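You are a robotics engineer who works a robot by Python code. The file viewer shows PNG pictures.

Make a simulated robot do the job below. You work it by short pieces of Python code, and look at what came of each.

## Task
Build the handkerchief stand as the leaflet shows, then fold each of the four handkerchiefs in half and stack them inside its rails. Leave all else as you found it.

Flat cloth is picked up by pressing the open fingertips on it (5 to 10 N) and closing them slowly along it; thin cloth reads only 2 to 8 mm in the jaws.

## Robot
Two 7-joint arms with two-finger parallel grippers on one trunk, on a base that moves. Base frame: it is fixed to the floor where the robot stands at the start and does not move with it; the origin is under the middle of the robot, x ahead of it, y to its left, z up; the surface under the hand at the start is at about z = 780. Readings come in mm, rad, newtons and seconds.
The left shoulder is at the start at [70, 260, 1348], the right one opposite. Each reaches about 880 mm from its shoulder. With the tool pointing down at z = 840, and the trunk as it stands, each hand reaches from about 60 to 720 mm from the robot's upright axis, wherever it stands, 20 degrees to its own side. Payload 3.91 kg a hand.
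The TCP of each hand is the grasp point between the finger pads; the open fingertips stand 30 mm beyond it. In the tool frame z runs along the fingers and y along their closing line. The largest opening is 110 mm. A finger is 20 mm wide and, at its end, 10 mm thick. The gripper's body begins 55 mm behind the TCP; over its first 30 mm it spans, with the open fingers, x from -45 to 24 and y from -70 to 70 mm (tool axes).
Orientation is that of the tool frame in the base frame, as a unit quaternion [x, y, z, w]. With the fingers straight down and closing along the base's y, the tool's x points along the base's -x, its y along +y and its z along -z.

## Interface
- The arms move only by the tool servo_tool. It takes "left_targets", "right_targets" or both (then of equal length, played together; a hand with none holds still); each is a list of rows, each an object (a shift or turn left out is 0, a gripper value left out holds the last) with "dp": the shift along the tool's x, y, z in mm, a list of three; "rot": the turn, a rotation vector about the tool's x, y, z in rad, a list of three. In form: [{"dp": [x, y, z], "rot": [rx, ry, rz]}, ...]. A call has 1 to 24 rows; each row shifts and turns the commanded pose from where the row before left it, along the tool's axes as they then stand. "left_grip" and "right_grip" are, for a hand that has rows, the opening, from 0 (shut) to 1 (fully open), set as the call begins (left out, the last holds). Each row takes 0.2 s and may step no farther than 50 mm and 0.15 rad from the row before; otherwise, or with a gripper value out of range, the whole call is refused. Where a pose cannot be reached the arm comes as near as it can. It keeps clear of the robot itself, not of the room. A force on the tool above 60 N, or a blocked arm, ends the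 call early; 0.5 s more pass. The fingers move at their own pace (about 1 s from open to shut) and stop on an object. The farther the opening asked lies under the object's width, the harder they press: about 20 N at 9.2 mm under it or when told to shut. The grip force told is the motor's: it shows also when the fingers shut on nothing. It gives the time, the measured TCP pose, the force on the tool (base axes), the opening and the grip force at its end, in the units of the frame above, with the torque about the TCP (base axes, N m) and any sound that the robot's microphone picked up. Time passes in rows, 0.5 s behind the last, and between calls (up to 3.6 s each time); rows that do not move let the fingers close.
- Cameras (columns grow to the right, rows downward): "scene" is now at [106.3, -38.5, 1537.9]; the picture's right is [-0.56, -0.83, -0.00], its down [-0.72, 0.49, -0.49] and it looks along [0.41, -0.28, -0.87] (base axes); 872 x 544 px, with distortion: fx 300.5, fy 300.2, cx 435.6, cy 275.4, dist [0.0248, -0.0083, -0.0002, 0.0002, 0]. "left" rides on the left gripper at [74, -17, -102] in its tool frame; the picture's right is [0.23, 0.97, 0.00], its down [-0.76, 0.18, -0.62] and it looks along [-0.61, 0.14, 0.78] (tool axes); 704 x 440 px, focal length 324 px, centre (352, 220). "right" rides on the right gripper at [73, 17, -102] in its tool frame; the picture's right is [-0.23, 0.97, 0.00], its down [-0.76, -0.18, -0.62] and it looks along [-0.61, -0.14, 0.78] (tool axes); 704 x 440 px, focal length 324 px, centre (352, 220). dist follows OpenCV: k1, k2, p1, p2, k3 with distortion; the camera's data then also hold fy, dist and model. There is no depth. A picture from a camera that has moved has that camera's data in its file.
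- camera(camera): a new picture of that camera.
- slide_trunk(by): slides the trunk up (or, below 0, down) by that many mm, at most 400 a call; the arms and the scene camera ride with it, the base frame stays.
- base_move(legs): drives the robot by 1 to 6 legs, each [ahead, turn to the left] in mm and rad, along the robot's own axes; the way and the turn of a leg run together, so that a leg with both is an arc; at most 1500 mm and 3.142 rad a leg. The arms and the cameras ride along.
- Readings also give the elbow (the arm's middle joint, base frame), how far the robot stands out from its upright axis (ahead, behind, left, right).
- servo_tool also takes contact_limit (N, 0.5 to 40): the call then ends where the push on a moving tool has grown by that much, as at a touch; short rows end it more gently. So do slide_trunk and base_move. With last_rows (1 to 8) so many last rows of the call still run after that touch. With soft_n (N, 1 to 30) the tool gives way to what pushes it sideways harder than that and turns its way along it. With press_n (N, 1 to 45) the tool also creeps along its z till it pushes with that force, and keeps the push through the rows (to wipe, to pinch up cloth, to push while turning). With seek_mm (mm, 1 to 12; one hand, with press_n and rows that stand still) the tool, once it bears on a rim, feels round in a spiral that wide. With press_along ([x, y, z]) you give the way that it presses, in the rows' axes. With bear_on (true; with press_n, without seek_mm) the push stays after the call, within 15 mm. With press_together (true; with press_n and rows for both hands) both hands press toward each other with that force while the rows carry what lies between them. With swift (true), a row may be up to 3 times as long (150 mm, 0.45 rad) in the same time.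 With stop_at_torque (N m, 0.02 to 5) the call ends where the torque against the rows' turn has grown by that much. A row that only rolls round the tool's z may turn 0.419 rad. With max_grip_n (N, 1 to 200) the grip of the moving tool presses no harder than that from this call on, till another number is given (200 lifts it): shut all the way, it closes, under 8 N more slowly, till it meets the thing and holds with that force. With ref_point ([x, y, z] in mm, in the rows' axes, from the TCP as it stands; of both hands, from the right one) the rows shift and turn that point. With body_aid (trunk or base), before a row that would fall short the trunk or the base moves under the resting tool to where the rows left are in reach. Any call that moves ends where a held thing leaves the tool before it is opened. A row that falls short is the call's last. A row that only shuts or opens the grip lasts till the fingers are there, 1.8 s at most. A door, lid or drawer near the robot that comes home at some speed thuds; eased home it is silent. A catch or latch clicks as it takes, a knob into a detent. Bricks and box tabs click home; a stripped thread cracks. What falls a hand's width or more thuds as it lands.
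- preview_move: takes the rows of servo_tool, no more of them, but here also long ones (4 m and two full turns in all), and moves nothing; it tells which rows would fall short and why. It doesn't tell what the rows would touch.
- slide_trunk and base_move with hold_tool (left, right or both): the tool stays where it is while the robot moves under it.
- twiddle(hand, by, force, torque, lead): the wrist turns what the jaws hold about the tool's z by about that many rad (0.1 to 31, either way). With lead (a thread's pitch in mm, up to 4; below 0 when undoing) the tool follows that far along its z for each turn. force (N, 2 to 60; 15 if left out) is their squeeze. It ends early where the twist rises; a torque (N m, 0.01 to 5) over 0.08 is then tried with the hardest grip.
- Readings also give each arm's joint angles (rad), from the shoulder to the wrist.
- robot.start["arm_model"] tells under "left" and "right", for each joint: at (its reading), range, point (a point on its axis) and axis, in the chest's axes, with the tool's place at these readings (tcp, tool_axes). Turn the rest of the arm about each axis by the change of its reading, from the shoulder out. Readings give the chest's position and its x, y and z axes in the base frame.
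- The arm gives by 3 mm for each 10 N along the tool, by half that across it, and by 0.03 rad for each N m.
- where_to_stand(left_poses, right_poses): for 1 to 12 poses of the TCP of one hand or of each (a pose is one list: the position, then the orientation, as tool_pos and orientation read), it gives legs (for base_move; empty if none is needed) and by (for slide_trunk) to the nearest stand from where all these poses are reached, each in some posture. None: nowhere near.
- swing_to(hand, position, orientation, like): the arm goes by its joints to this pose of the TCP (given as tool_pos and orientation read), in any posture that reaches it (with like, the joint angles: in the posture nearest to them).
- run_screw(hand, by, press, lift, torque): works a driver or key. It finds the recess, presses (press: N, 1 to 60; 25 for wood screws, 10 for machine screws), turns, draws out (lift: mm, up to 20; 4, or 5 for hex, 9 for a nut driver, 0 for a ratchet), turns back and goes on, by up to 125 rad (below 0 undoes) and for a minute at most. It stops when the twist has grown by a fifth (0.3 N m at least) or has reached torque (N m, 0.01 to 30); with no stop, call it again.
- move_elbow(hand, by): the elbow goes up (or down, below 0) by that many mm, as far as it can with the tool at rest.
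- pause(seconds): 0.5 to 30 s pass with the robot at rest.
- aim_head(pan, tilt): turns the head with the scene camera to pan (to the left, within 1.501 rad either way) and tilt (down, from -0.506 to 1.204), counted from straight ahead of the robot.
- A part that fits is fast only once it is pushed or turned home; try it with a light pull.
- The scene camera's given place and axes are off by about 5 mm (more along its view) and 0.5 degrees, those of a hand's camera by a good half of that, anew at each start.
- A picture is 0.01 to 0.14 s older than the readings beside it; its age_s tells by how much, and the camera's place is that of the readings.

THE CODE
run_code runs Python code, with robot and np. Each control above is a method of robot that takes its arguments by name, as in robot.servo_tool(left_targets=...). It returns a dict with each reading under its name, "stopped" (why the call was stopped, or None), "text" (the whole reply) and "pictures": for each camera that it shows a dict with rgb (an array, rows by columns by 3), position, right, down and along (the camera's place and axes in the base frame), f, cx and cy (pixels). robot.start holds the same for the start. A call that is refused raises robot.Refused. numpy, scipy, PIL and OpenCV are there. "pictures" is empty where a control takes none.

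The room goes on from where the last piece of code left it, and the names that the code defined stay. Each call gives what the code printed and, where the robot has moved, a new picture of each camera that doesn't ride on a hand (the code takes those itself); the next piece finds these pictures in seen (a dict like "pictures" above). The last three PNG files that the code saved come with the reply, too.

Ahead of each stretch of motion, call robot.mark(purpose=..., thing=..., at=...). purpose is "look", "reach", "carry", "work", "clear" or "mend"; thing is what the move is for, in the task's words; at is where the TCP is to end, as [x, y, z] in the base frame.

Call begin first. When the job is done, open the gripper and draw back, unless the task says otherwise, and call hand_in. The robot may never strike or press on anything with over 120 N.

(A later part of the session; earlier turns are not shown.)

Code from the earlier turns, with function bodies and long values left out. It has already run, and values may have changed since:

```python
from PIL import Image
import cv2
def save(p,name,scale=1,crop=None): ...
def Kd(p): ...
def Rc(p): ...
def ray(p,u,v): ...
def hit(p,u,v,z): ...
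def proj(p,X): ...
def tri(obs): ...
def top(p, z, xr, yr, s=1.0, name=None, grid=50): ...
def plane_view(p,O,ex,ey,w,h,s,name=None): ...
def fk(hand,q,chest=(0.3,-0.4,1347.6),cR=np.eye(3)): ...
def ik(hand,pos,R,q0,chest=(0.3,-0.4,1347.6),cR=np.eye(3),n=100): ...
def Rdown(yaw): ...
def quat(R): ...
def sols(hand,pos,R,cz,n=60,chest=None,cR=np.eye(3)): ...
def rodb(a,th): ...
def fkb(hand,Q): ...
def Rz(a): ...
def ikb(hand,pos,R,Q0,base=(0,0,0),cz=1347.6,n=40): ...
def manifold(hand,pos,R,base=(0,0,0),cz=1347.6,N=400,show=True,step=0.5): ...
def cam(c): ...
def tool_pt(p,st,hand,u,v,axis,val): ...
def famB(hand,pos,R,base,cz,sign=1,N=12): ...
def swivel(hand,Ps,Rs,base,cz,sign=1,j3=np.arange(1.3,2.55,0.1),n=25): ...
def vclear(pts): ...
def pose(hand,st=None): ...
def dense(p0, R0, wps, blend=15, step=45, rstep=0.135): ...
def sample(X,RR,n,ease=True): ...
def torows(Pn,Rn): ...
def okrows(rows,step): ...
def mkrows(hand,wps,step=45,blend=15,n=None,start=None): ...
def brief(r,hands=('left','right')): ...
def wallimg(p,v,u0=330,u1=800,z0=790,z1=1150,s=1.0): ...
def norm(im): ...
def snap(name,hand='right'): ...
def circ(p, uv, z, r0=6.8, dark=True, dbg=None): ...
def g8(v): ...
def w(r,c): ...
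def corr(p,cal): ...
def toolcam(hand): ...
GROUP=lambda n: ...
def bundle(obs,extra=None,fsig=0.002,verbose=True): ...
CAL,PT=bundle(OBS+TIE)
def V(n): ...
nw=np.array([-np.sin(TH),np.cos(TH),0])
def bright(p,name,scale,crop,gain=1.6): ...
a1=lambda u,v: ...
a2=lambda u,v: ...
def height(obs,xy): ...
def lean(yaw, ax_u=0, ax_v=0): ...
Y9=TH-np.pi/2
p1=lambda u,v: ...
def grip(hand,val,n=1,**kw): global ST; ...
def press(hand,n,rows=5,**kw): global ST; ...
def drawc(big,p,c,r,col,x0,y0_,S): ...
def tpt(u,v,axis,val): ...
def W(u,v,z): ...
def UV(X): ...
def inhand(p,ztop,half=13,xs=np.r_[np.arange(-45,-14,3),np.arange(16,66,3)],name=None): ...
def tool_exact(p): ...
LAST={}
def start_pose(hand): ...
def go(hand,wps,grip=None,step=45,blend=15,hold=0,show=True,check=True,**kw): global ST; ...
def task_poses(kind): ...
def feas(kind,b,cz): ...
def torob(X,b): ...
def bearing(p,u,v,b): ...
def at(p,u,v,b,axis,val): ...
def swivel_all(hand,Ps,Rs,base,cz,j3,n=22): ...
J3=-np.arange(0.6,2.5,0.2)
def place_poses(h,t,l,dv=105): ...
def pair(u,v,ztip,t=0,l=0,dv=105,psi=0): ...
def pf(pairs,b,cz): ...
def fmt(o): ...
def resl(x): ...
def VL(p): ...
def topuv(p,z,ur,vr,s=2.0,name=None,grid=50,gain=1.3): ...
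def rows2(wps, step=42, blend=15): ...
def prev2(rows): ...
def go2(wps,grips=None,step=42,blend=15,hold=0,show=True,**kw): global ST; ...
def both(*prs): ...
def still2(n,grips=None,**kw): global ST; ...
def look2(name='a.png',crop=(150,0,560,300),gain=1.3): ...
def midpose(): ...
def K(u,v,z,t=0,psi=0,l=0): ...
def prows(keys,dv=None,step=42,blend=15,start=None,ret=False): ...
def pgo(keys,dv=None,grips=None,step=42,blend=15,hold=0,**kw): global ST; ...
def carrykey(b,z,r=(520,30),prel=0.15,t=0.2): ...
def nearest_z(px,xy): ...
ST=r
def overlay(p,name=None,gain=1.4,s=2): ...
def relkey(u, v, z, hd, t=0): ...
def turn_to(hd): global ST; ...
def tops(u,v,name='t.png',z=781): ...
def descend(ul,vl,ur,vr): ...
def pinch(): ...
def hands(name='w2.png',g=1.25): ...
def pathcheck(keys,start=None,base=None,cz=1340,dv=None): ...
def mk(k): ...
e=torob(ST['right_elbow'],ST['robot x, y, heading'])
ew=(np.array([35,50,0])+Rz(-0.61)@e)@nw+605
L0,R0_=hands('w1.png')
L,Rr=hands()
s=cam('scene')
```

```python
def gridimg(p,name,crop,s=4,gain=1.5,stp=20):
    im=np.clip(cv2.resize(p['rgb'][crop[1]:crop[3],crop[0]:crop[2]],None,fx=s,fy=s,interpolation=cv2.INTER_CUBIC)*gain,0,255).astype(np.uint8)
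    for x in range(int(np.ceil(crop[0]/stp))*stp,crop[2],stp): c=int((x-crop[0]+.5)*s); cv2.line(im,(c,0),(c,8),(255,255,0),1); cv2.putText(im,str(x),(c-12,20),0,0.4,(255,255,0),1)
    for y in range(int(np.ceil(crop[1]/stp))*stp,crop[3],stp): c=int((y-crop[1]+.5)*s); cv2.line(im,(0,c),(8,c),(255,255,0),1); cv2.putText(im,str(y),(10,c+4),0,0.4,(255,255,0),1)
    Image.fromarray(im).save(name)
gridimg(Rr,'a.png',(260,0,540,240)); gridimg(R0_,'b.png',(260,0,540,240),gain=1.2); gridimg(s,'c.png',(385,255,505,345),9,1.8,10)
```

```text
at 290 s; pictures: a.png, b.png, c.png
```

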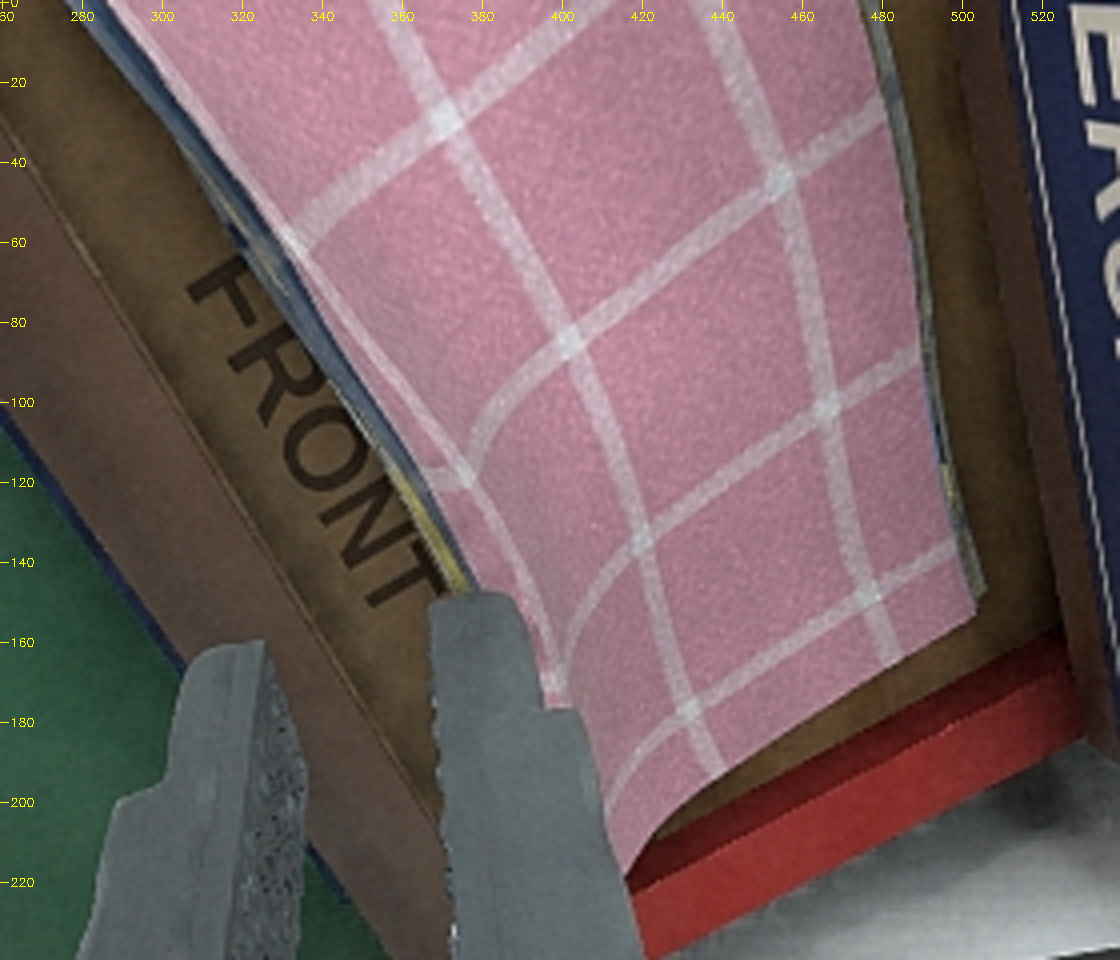

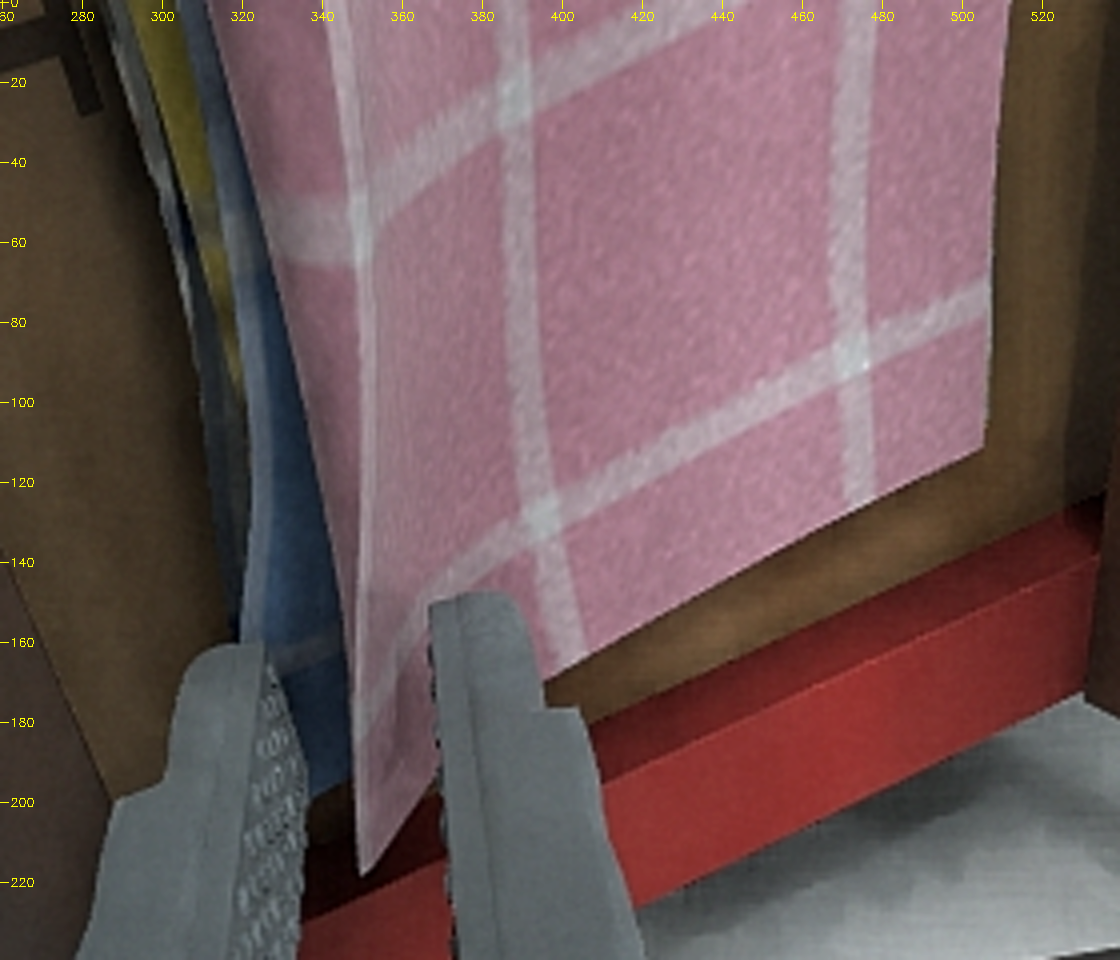

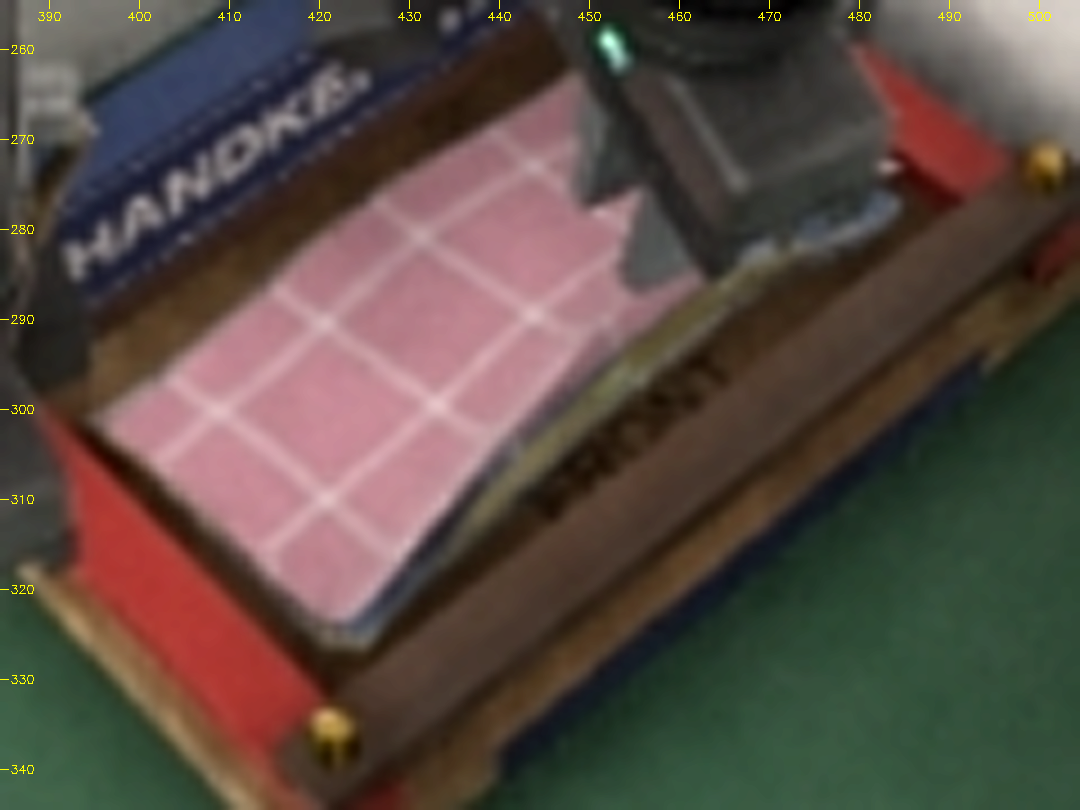

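```python
def px(x,y): return (260+x/4-0.5,y/4-0.5)
for nm,a,b_ in (('back corner',(976,612),(984,447)),('line2 x5',(870,596),(852,358)),('line1 x5',(690,711),(540,520)),('line1 x4',(642,543),(513,97)),('fold x4',(557,688),(359,230))):
    X,e=tri([(Rr,*px(*a)),(R0_,*px(*b_))]); print(nm,UV(X).round(1),e)
# fold crossings 3 and 2: intersect rays with the known v of those lines
for nm,a,vv in (('fold x3',(463,474),-397),('fold x2',(296,247),-348),('line1 x3',(568,342),-397),('line1 x2',(444,119),-348),('line2 x3',(779,184),-392)):
    d=ray(Rr,*px(*a)); o=np.array(Rr['position']); t=(vv-o@nw)/(d@nw); print(nm,UV(o+t*d).round(1), [UV(hit(Rr,*px(*a),z)).round(0) for z in (815,830,845)])
def spx(x,y): return (385+x/9-0.5,255+y/9-0.5)
for nm,a,b_ in (('fold x3',(463,474),(600,335)),('fold x2',(296,247),(487,440)),('line1 x3',(568,342),(531,314)),('line1 x2',(444,119),(436,403)),('line2 x3',(779,184),(421,236))):
    X,e=tri([(Rr,*px(*a)),(s,*spx(*b_))]); print(nm,'w scene',UV(X).round(1),e)
```

```text
back corner [ 586.1 -514.7  808. ] [array([0.3, 0.3]), array([-0.5, -0.5])]
line2 x5 [ 561.4 -492.9  808.9] [array([-0.1, -0.1]), array([0.2, 0.1])]
line1 x5 [ 510.9 -498.   807.5] [array([-0.1, -0.1]), array([0.2, 0.1])]
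line1 x4 [ 515.4 -448.   809. ] [array([-0.2, -0. ]), array([0.3, 0.2])]
fold x4 [ 480.9 -448.   844.7] [array([-0.2, -0. ]), array([0.5, 0.2])]
fold x3 [ 483.3 -397.   842.5] [array([ 486., -409.,  815.]), array([ 484., -402.,  830.]), array([ 483., -396.,  845.])]
fold x2 [ 475.2 -348.   838.1] [array([ 476., -353.,  815.]), array([ 476., -350.,  830.]), array([ 475., -347.,  845.])]
line1 x3 [ 516.5 -397.   812.1] [array([ 516., -396.,  815.]), array([ 513., -390.,  830.]), array([ 510., -385.,  845.])]
line1 x2 [ 510.4 -348.   815.6] [array([ 510., -348.,  815.]), array([ 508., -345.,  830.]), array([ 505., -342.,  845.])]
line2 x3 [ 566.1 -392.   811.3] [array([ 565., -391.,  815.]), array([ 559., -385.,  830.]), array([ 553., -380.,  845.])]
fold x3 w scene [ 484.1 -403.   830.6] [array([0.3, 1.1]), array([-0.2,  0.2])]
fold x2 w scene [ 475.6 -348.   835.6] [array([-0.1, -0.9]), array([ 0.2, -0.1])]
line1 x3 w scene [ 516.1 -400.4  810.2] [array([0.4, 3.4]), array([-0.8,  0.4])]
line1 x2 w scene [ 508.4 -350.5  816.2] [array([-0.7,  5.1]), array([-1.1,  0.1])]
line2 x3 w scene [ 563.8 -393.2  813.9] [array([-0.7,  3.5]), array([-0.8,  0.1])]
at 290 s; pictures: none, as the robot has not moved
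```

```python
def T(u,v,z,t=0.1,psi=0):
    R=Rz(psi)@lean(Y9,0,t); return (W(u,v,z)-30*R[:,2],R)
wp=[T(511,-420,868),T(511,-420,838),T(495,-420,833),T(486,-420,818)]
mg,Q,pts=swivel_all('right',[w[0] for w in wp],[w[1] for w in wp],ST['robot x, y, heading'],1342,J3); print(fmt(mg.max(1)),(pts[:,7,3]@nw+605).round(),(pts[:,7,5]@nw+605).round())
robot.mark(purpose='work',thing='handkerchief stack (press the folds flat)',at=[float(x) for x in wp[-1][0]])
go2({'right':wp[:2]},step=30,blend=8)
r_=cam('right'); overlay(corr(r_,CAL),'o1.png')
go2({'right':wp[2:]},step=8,blend=3)
r_=cam('right'); overlay(corr(r_,CAL),'o2.png'); s=cam('scene'); gridimg(s,'c.png',(385,255,505,345),9,1.8,10)
```

```text
0.35  0.34  0.38  0.40 [225. 274. 219. 214.] [185. 185. 185. 185.]
t=291.5 stop=None base=[32.7, 48.7, -0.57] cz=1342.4
 left: p=[508.7, -138.8, 969.6] yaw=-1.763 z=[ 0.196 -0.037 -0.98 ] F=[0.5, -0.3, 0.1] T=[0.03, 0.09, 0.01] w=18.3 g=0.0
     q=[1.58, 0.152, -2.011, 1.749, -1.215, -0.253, 1.97] el=[567.0, 51.0, 1332.0]
 right: p=[530.0, -391.1, 867.5] yaw=-1.520 z=[ 0.096  0.005 -0.995] F=[-0.2, 0.2, 0.0] T=[-0.02, -0.02, 0.0] w=18.3 g=0.1
     q=[1.34, -0.105, -2.283, 0.576, -0.86, 0.379, -2.827] el=[289.0, -349.0, 1238.0]
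 stops so far: 1, the hardest at 78 N
     uvz [ 500.5 -166.1  969.6] [ 508.1 -419.1  867.5] elbow-wall 241.0
t=293.2 stop=None base=[32.7, 48.7, -0.57] cz=1342.4
 left: p=[508.7, -138.6, 969.5] yaw=-1.763 z=[ 0.196 -0.037 -0.98 ] F=[0.4, -0.4, 0.1] T=[0.05, 0.08, 0.01] w=18.3 g=0.0
     q=[1.58, 0.152, -2.011, 1.749, -1.213, -0.253, 1.97] el=[567.0, 51.0, 1332.0]
 right: p=[505.1, -393.9, 848.1] yaw=-1.511 z=[ 0.096  0.006 -0.995] F=[0.1, 0.1, 0.0] T=[0.01, 0.04, 0.0] w=18.3 g=0.1
     q=[1.337, -0.016, -2.236, 0.744, -0.834, 0.257, -2.808] el=[274.0, -379.0, 1236.0]
 stops so far: 1, the hardest at 78 N
     uvz [ 500.5 -165.9  969.5] [ 483.1 -420.6  848.1] elbow-wall 212.0
at 293 s; pictures: scene, o1.png, o2.png, c.png
```

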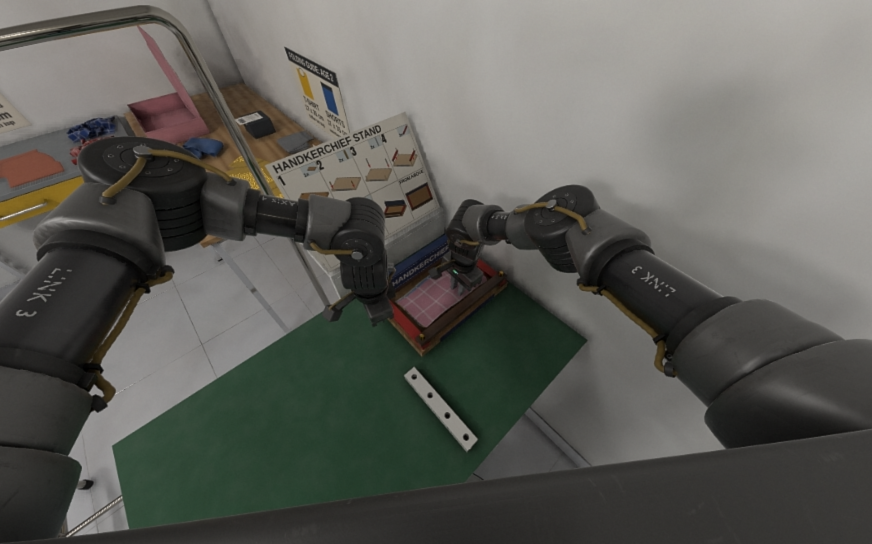

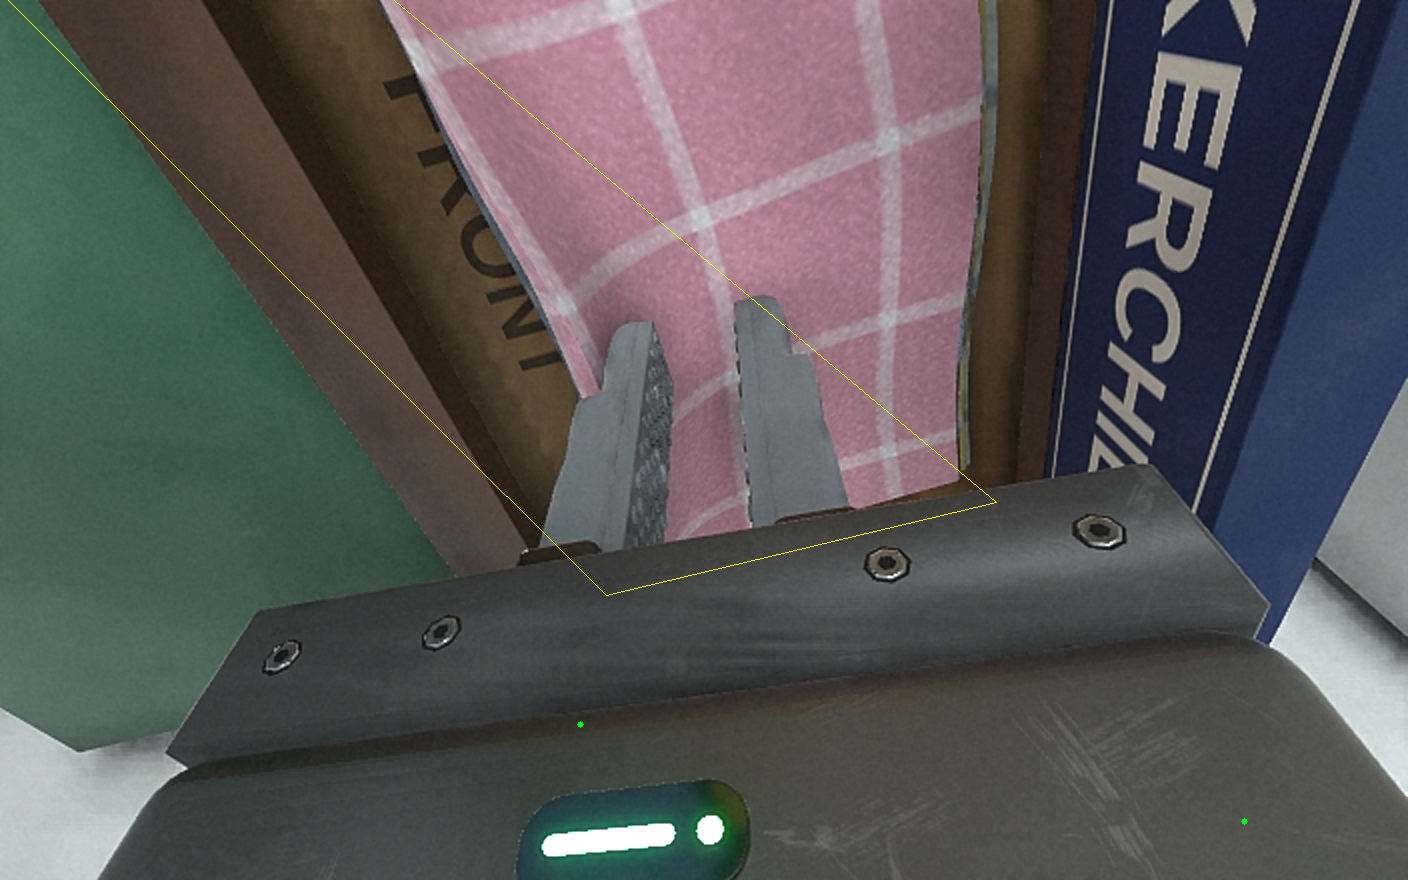

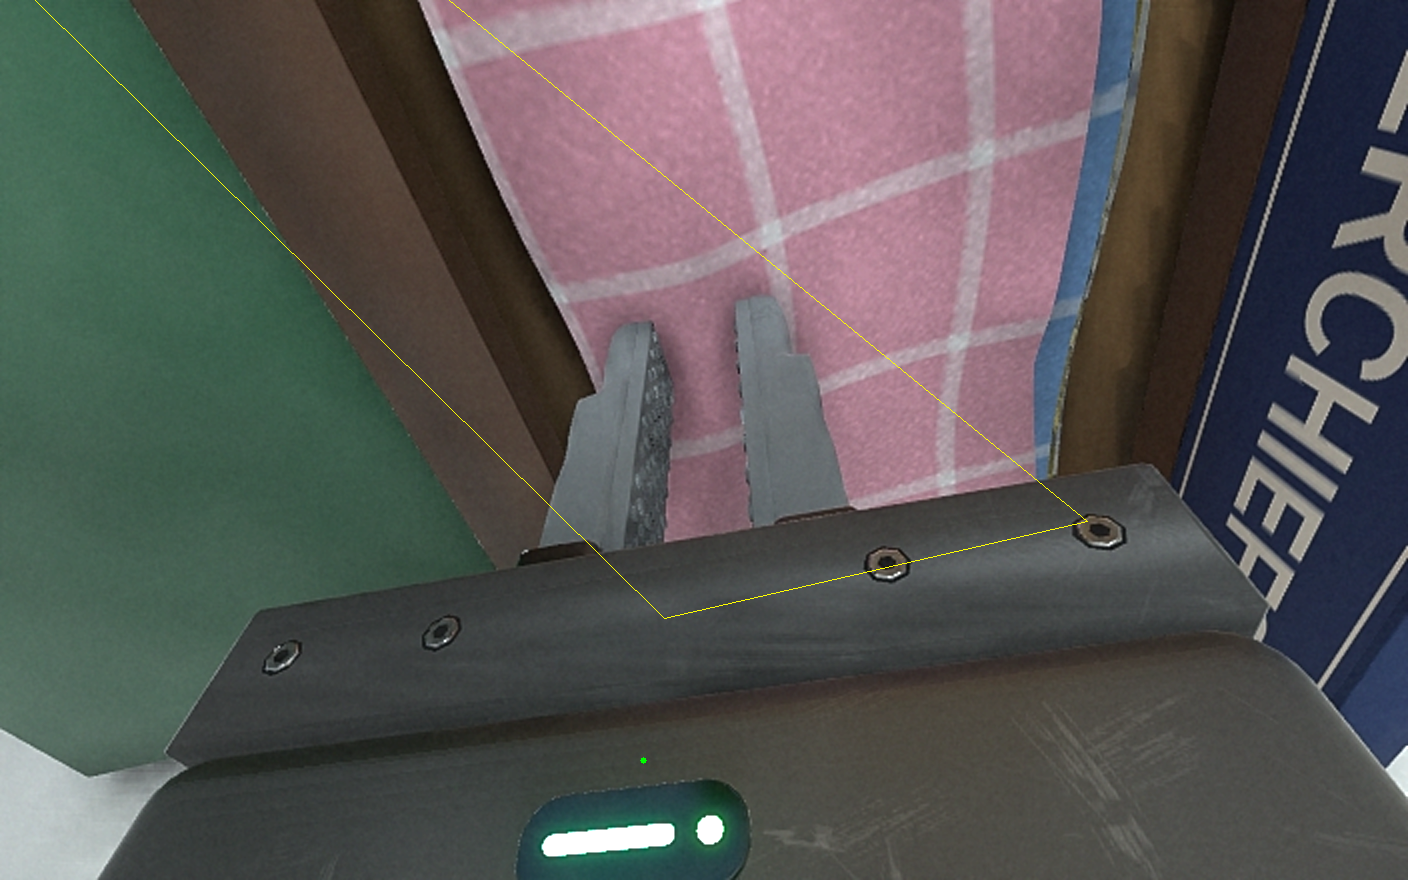

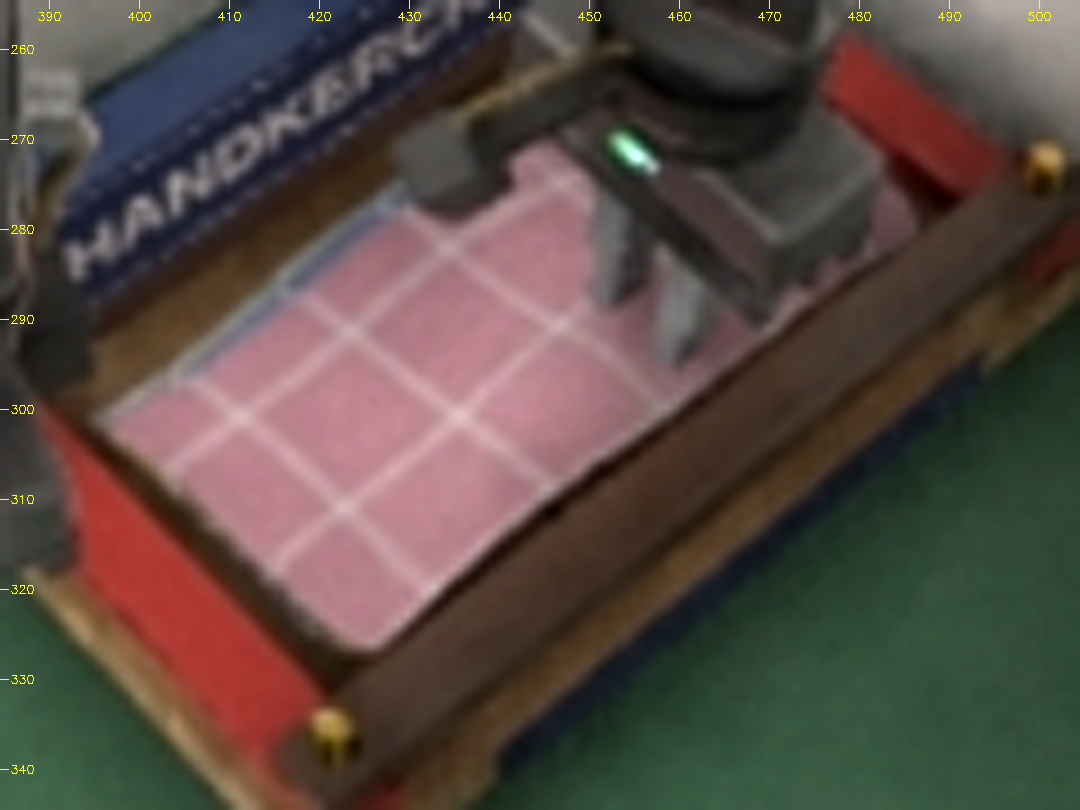

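```python
ST=robot.servo_tool(right_targets=[{'dp':[0,0,0]}]*7,press_n=4); LAST.clear(); brief(ST); p,R=pose('right'); print(UV(p+30*R[:,2]))
P1=corr(cam('right'),CAL); overlay(P1,'o1.png')
robot.mark(purpose='clear',thing='handkerchief stack',at=[float(x) for x in T(476,-400,900,0.12)[0]])
go2({'right':[T(484,-420,845),T(476,-400,900,0.12)]},step=25,blend=8)
P2=corr(cam('right'),CAL); overlay(P2,'o2.png'); s=cam('scene'); gridimg(s,'c.png',(385,255,505,345),9,1.8,10)
```

```text
t=295.1 stop=None base=[32.7, 48.7, -0.57] cz=1342.4
 left: p=[508.7, -138.6, 969.5] yaw=-1.763 z=[ 0.196 -0.037 -0.98 ] F=[0.6, -0.3, 0.0] T=[0.04, 0.09, 0.01] w=18.3 g=0.1
     q=[1.58, 0.152, -2.011, 1.749, -1.215, -0.253, 1.97] el=[567.0, 51.0, 1332.0]
 right: p=[506.6, -393.3, 838.7] yaw=-1.511 z=[ 0.093  0.006 -0.996] F=[-0.2, 0.0, 1.1] T=[-0.03, 0.0, 0.0] w=18.3 g=0.0
     q=[1.311, -0.038, -2.255, 0.684, -0.822, 0.281, -2.82] el=[276.0, -370.0, 1227.0]
 left_mean force: [0.57, -0.29, 0.17]
 right_mean force: [-0.07, -0.02, 0.15]
 stops so far: 1, the hardest at 78 N
[ 487.43209118 -420.05293992  808.83080863]
t=296.6 stop=None base=[32.7, 48.7, -0.57] cz=1342.4
 left: p=[508.8, -138.5, 969.5] yaw=-1.763 z=[ 0.196 -0.037 -0.98 ] F=[0.4, -0.3, 0.2] T=[0.05, 0.08, 0.0] w=18.3 g=0.0
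     q=[1.58, 0.152, -2.011, 1.749, -1.215, -0.253, 1.97] el=[567.0, 51.0, 1332.0]
 right: p=[492.4, -374.6, 929.9] yaw=-1.521 z=[ 0.127  0.003 -0.992] F=[-0.5, 0.2, -0.1] T=[-0.02, -0.06, 0.0] w=18.3 g=0.0
     q=[1.518, 0.127, -2.114, 1.178, -0.925, 0.091, -2.641] el=[258.0, -431.0, 1307.0]
 stops so far: 1, the hardest at 78 N
     uvz [ 500.6 -165.8  969.5] [ 471.5 -400.6  929.9] elbow-wall 161.0
at 297 s; pictures: scene, o1.png, o2.png, c.png
```

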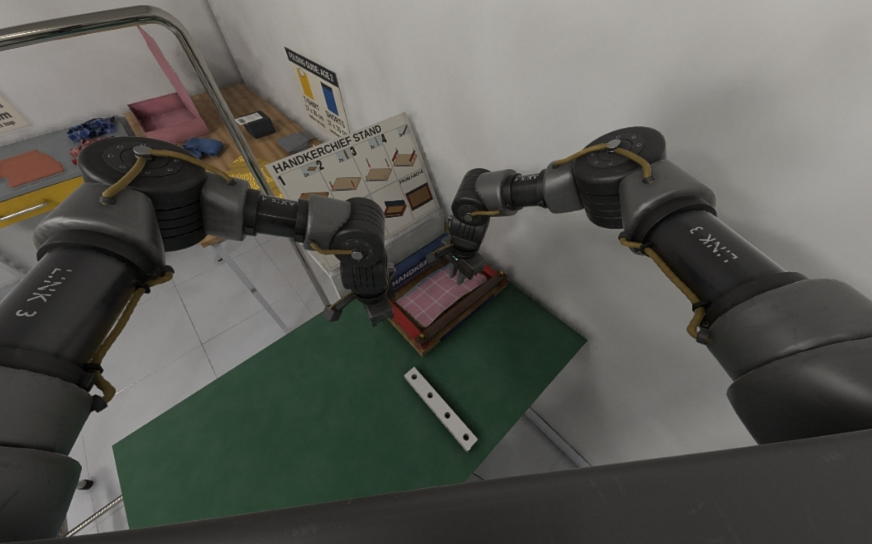

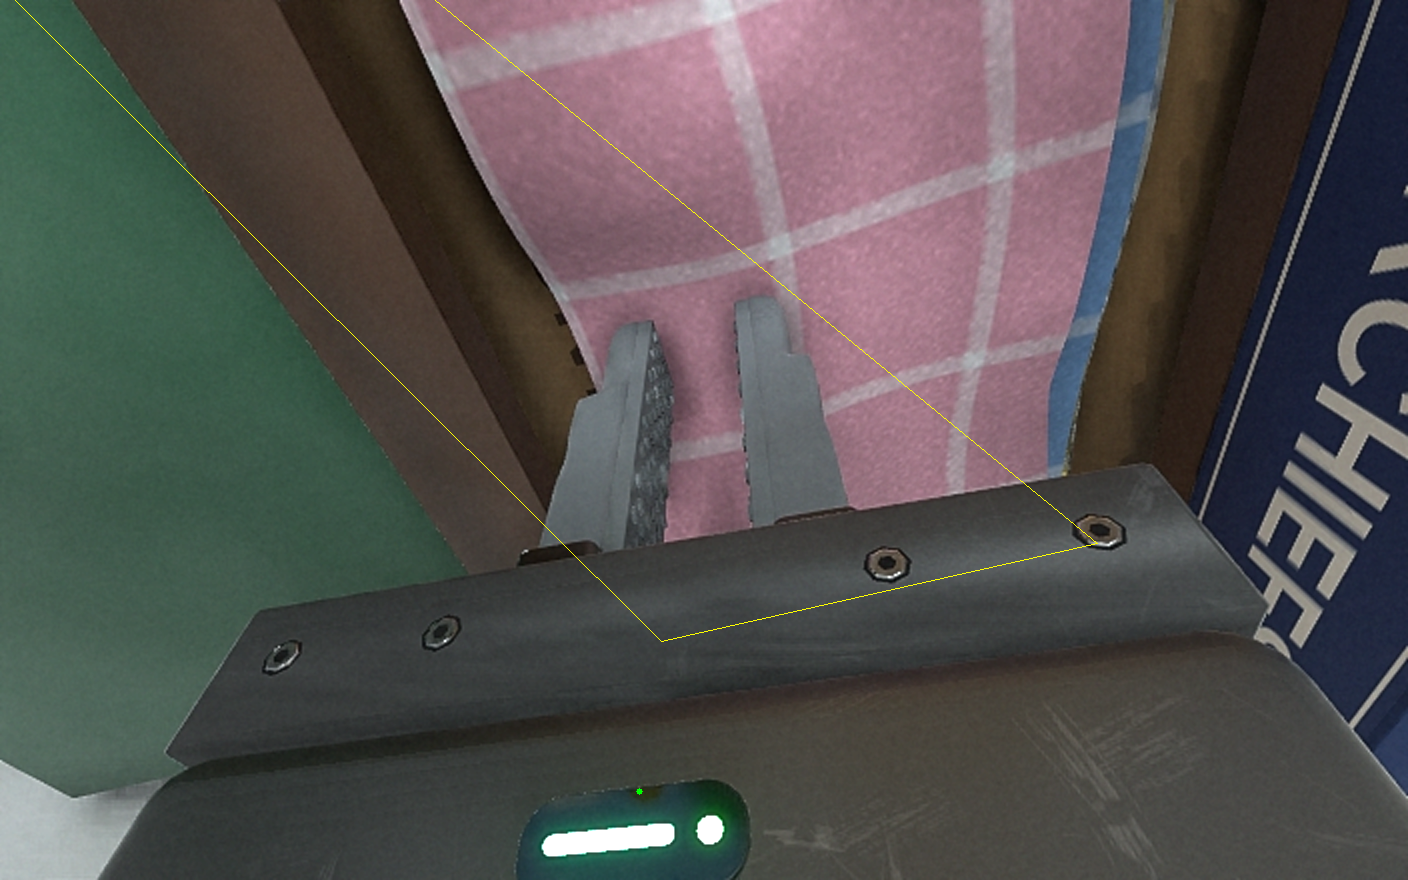

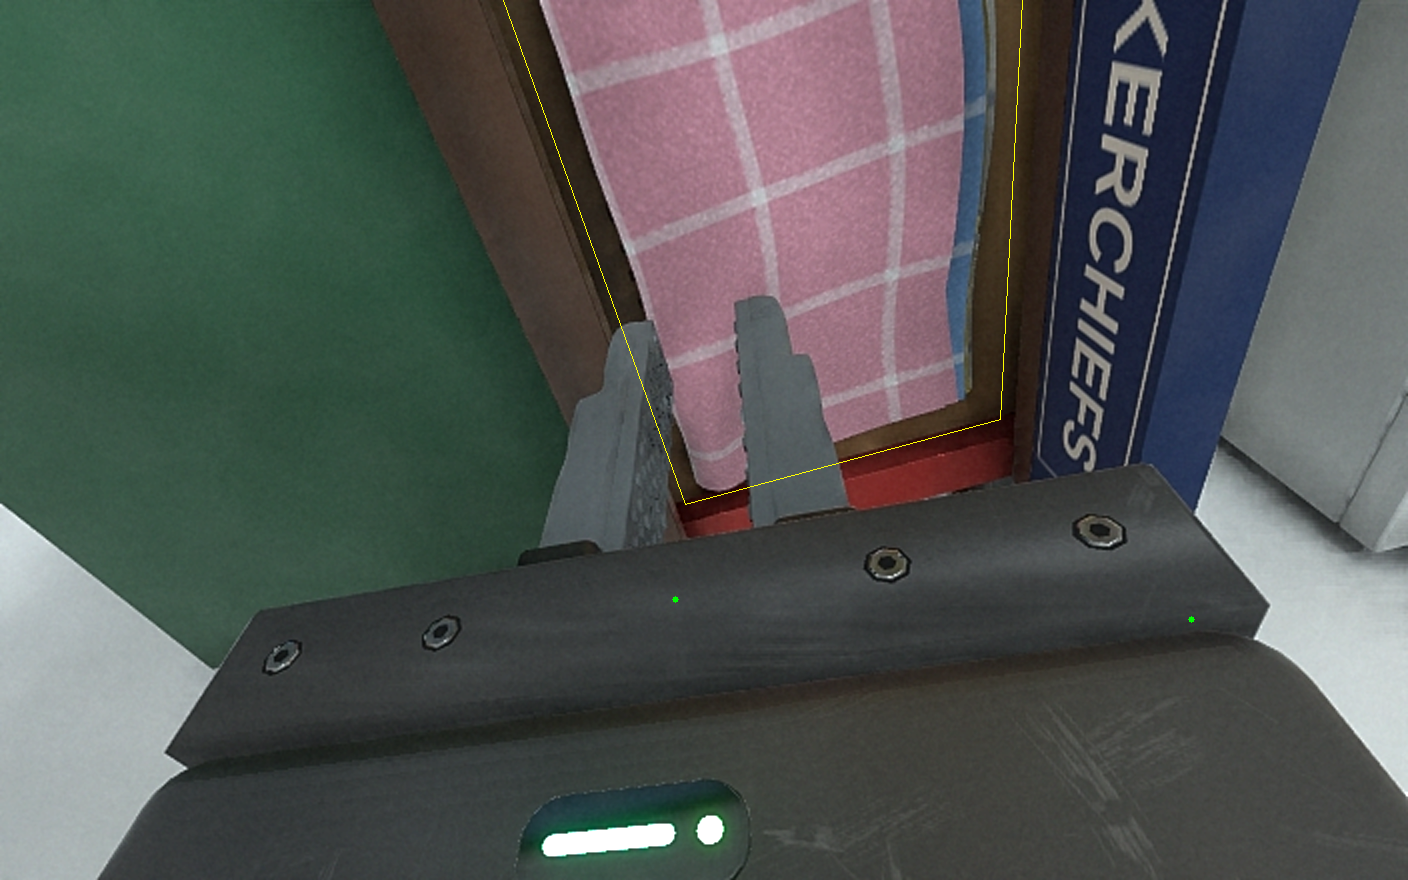

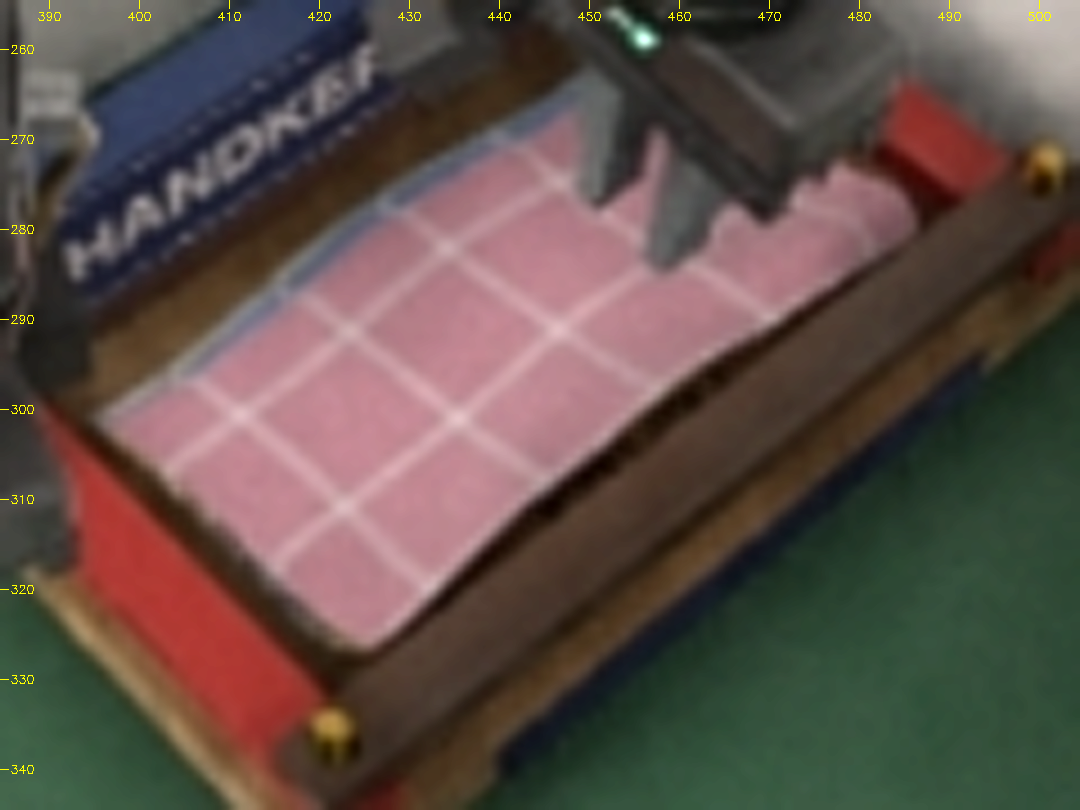

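```python
def ox(x,y): return ((x-0.5)/2,(y-0.5)/2)
print('scene check pins',[np.round(np.ravel(proj(s,W(431.6,v,849)))-np.array(spx(*q)),1) for v,q in ((-240,(333,722)),(-550,(1046,155)))])
for nm,a,b_ in (('fold x2',(578,83),(541,483)),('fold x3',(634,248),(657,392)),('fold x4',(668,362),(771,318)),('fold x5',(695,456),(874,254)),('l1 x2',(717,44),(458,419)),('l1 x3',(757,198),(559,329)),('l2 x3',(896,144),(451,249)),('l2 x4',(891,275),(559,182))):
    X,e=tri([(P2,*ox(*a)),(s,*spx(*b_))]); print(nm,UV(X).round(1),e)
for nm,a,b_ in (('l1 x3',(757,198),(781,246)),('l2 x3',(896,144),(1000,168)),('l2 x4',(891,275),(974,360)),('l1 x2',(717,44),(720,8)),('fold x2',(578,83),(447,74))):
    X,e=tri([(P2,*ox(*a)),(P1,*ox(*b_))]); print(nm,'P1P2',UV(X).round(1),e)
L=VL(cam('left')); overlay(L,'o1.png')
a=topuv(P2,812,(420,640),(-570,-220),2.5,None,25); b_=topuv(L,812,(420,640),(-570,-220),2.5,None,25)
Image.fromarray(np.vstack([a,b_])).save('t.png')
```

```text
scene check pins [array([-2.7,  0.1]), array([-1.5,  0.7])]
fold x2 [ 458.3 -351.1  826.5] [array([-0.9,  5. ]), array([-0.9,  0.2])]
fold x3 [ 459.6 -403.3  823.1] [array([0.1, 4. ]), array([-0.8,  0.5])]
fold x4 [ 458.6 -455.5  814.6] [array([1.1, 4.1]), array([-0.8,  0.8])]
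fold x5 [ 457.1 -507.3  808.7] [array([0.5, 1. ]), array([-0.1,  0.3])]
l1 x2 [ 500.6 -353.4  813.2] [array([-2.2,  5.2]), array([-1.,  0.])]
l1 x3 [ 505.  -402.6  811.3] [array([-0.7,  4.2]), array([-0.9,  0.3])]
l2 x3 [ 553.3 -396.7  814.4] [array([-2.6,  4.4]), array([-1.,  0.])]
l2 x4 [ 553.7 -449.1  804.6] [array([0.2, 2.9]), array([-0.6,  0.5])]
l1 x3 P1P2 [ 508.7 -402.5  804. ] [array([ 2.2, -0.4]), array([-3.5,  0.5])]
l2 x3 P1P2 [ 553.9 -392.8  818.6] [array([ 0.2, -0.5]), array([-0.4,  0.8])]
l2 x4 P1P2 [ 552.  -442.1  812.3] [array([ 0.9, -0.8]), array([-1.5,  1. ])]
l1 x2 P1P2 [ 512.7 -360.7  732.8] [array([ 0.6, -0.6]), array([-0.9,  0.9])]
fold x2 P1P2 [ 459.4 -349.9  826.8] [array([0.2, 2.3]), array([-0.7, -4.1])]
at 297 s; pictures: o1.png, t.png
```

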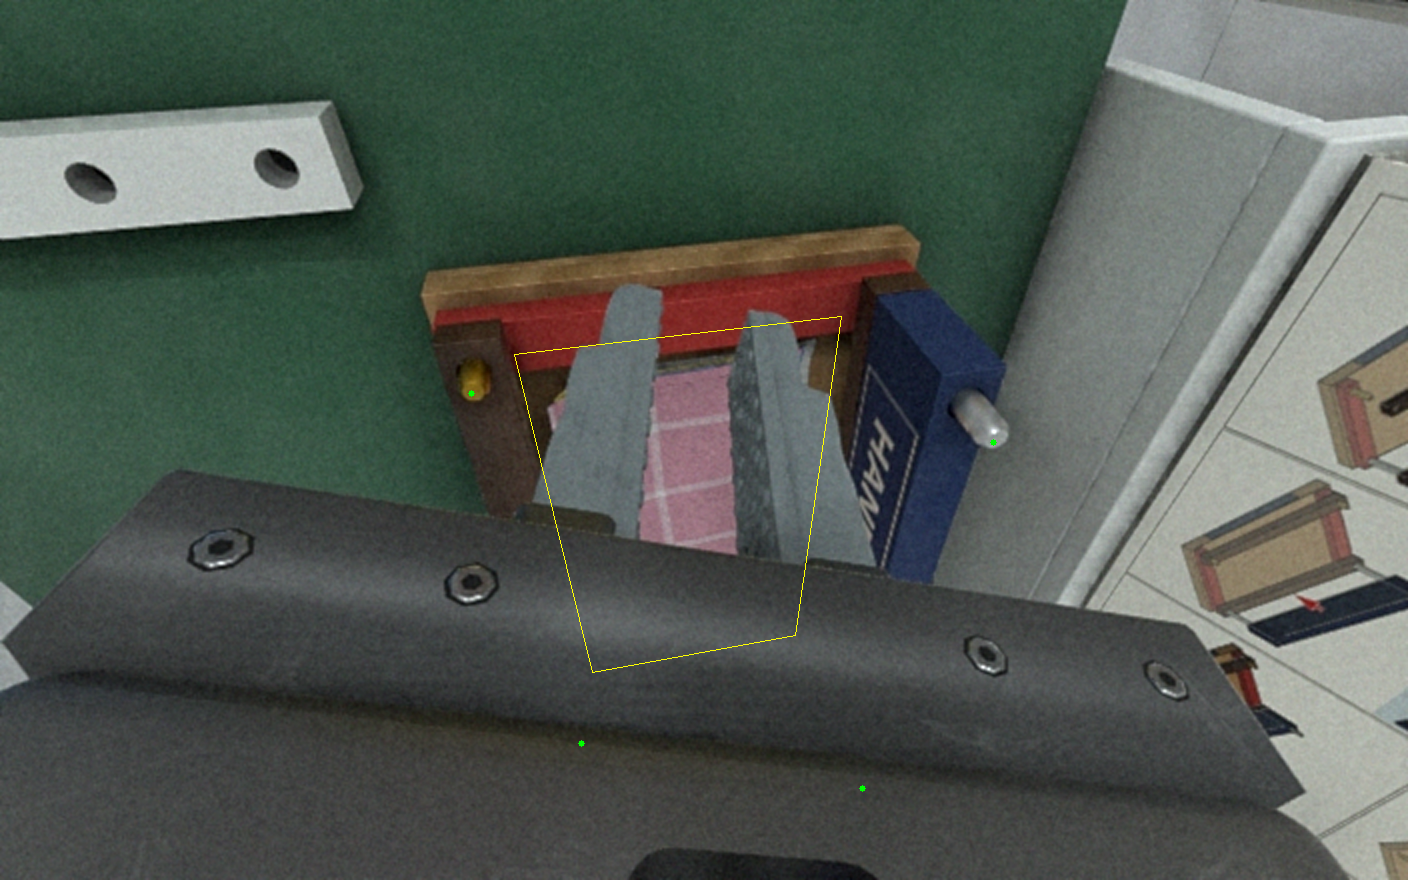

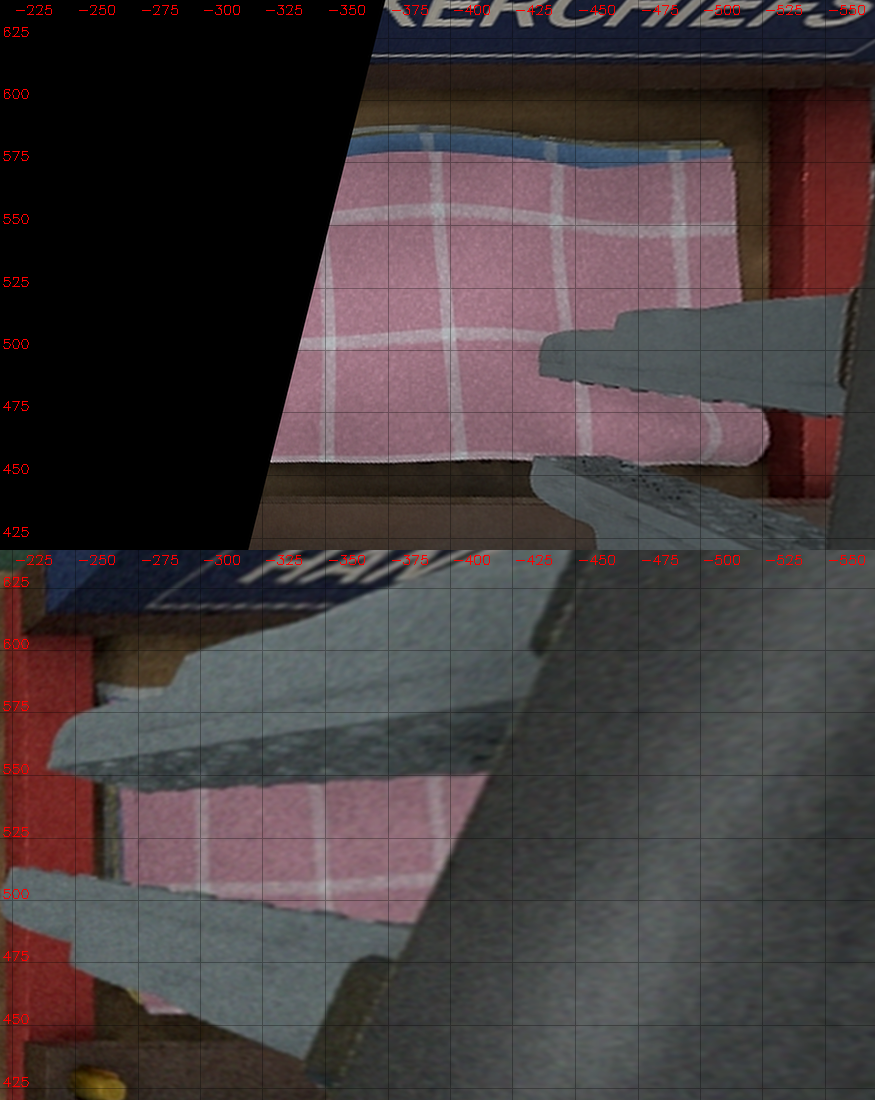

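```python
wr=[T(485,-345,850),T(482,-342,826),T(481,-342,810)]
Rl_=Rz(-0.5)@lean(Y9,0,0.15); wl=[(W(480,0,1010)-30*Rl_[:,2],Rl_)]
rows=rows2({'left':wl,'right':wr},step=24,blend=6)
for h in rows: rows[h]+= [{'dp':[0,0,0]}]
t=prev2(rows); print(len(rows['left']),t); assert 'short' not in t
robot.mark(purpose='work',thing='handkerchief stack (press the folds flat)',at=[float(x) for x in wr[-1][0]])
ST=robot.servo_tool(left_targets=rows['left'],right_targets=rows['right'],left_grip=1.0); LAST.clear(); brief(ST); p,R=pose('right'); print(UV(p+30*R[:,2]),ST['right_ft_force'])
P1=corr(cam('right'),CAL); overlay(P1,'o1.png')
robot.mark(purpose='clear',thing='handkerchief stack',at=[float(x) for x in T(440,-290,990,0.15,-0.4)[0]])
go2({'right':[T(479,-342,850),T(462,-325,925,0.12,-0.15)]},step=30,blend=8)
P2=corr(cam('right'),CAL); overlay(P2,'o2.png'); s=cam('scene'); gridimg(s,'c.png',(385,255,505,345),9,1.8,10)
```

```text
10 every row is in reach
t=299.1 stop=None base=[32.7, 48.7, -0.57] cz=1343.7
 left: p=[475.2, 27.9, 1039.6] yaw=-2.018 z=[ 0.132 -0.063 -0.989] F=[0.3, -0.6, 0.3] T=[0.08, 0.07, 0.0] w=109.4 g=0.1
     q=[1.785, 0.499, -2.091, 2.428, -1.21, -0.312, 1.976] el=[604.0, 178.0, 1402.0]
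 right: p=[494.9, -315.6, 839.7] yaw=-1.522 z=[ 0.103  0.012 -0.995] F=[-0.4, 0.2, 0.0] T=[-0.02, -0.03, 0.0] w=18.3 g=0.1
     q=[1.328, -0.038, -2.171, 0.953, -0.853, 0.075, -2.644] el=[279.0, -370.0, 1236.0]
 stops so far: 1, the hardest at 78 N
[ 480.24472773 -341.64768645  809.86131758] [-0.4, 0.2, 0.0]
t=301.2 stop=None base=[32.7, 48.7, -0.57] cz=1343.8
 left: p=[475.1, 27.8, 1039.6] yaw=-2.018 z=[ 0.132 -0.063 -0.989] F=[0.2, -0.6, 0.2] T=[0.08, 0.05, 0.01] w=109.4 g=0.1
     q=[1.785, 0.499, -2.091, 2.428, -1.21, -0.312, 1.977] el=[604.0, 178.0, 1402.0]
 right: p=[475.7, -298.5, 954.7] yaw=-1.663 z=[ 0.116 -0.018 -0.993] F=[-0.4, 0.1, -0.5] T=[0.0, -0.05, 0.0] w=18.3 g=0.1
     q=[1.541, 0.079, -2.016, 1.389, -1.052, -0.045, -2.29] el=[270.0, -415.0, 1319.0]
 stops so far: 1, the hardest at 78 N
     uvz [ 475.9    2.1 1039.6] [ 458.9 -323.7  954.7] elbow-wall 176.0
at 301 s; pictures: scene, o1.png, o2.png, c.png
```

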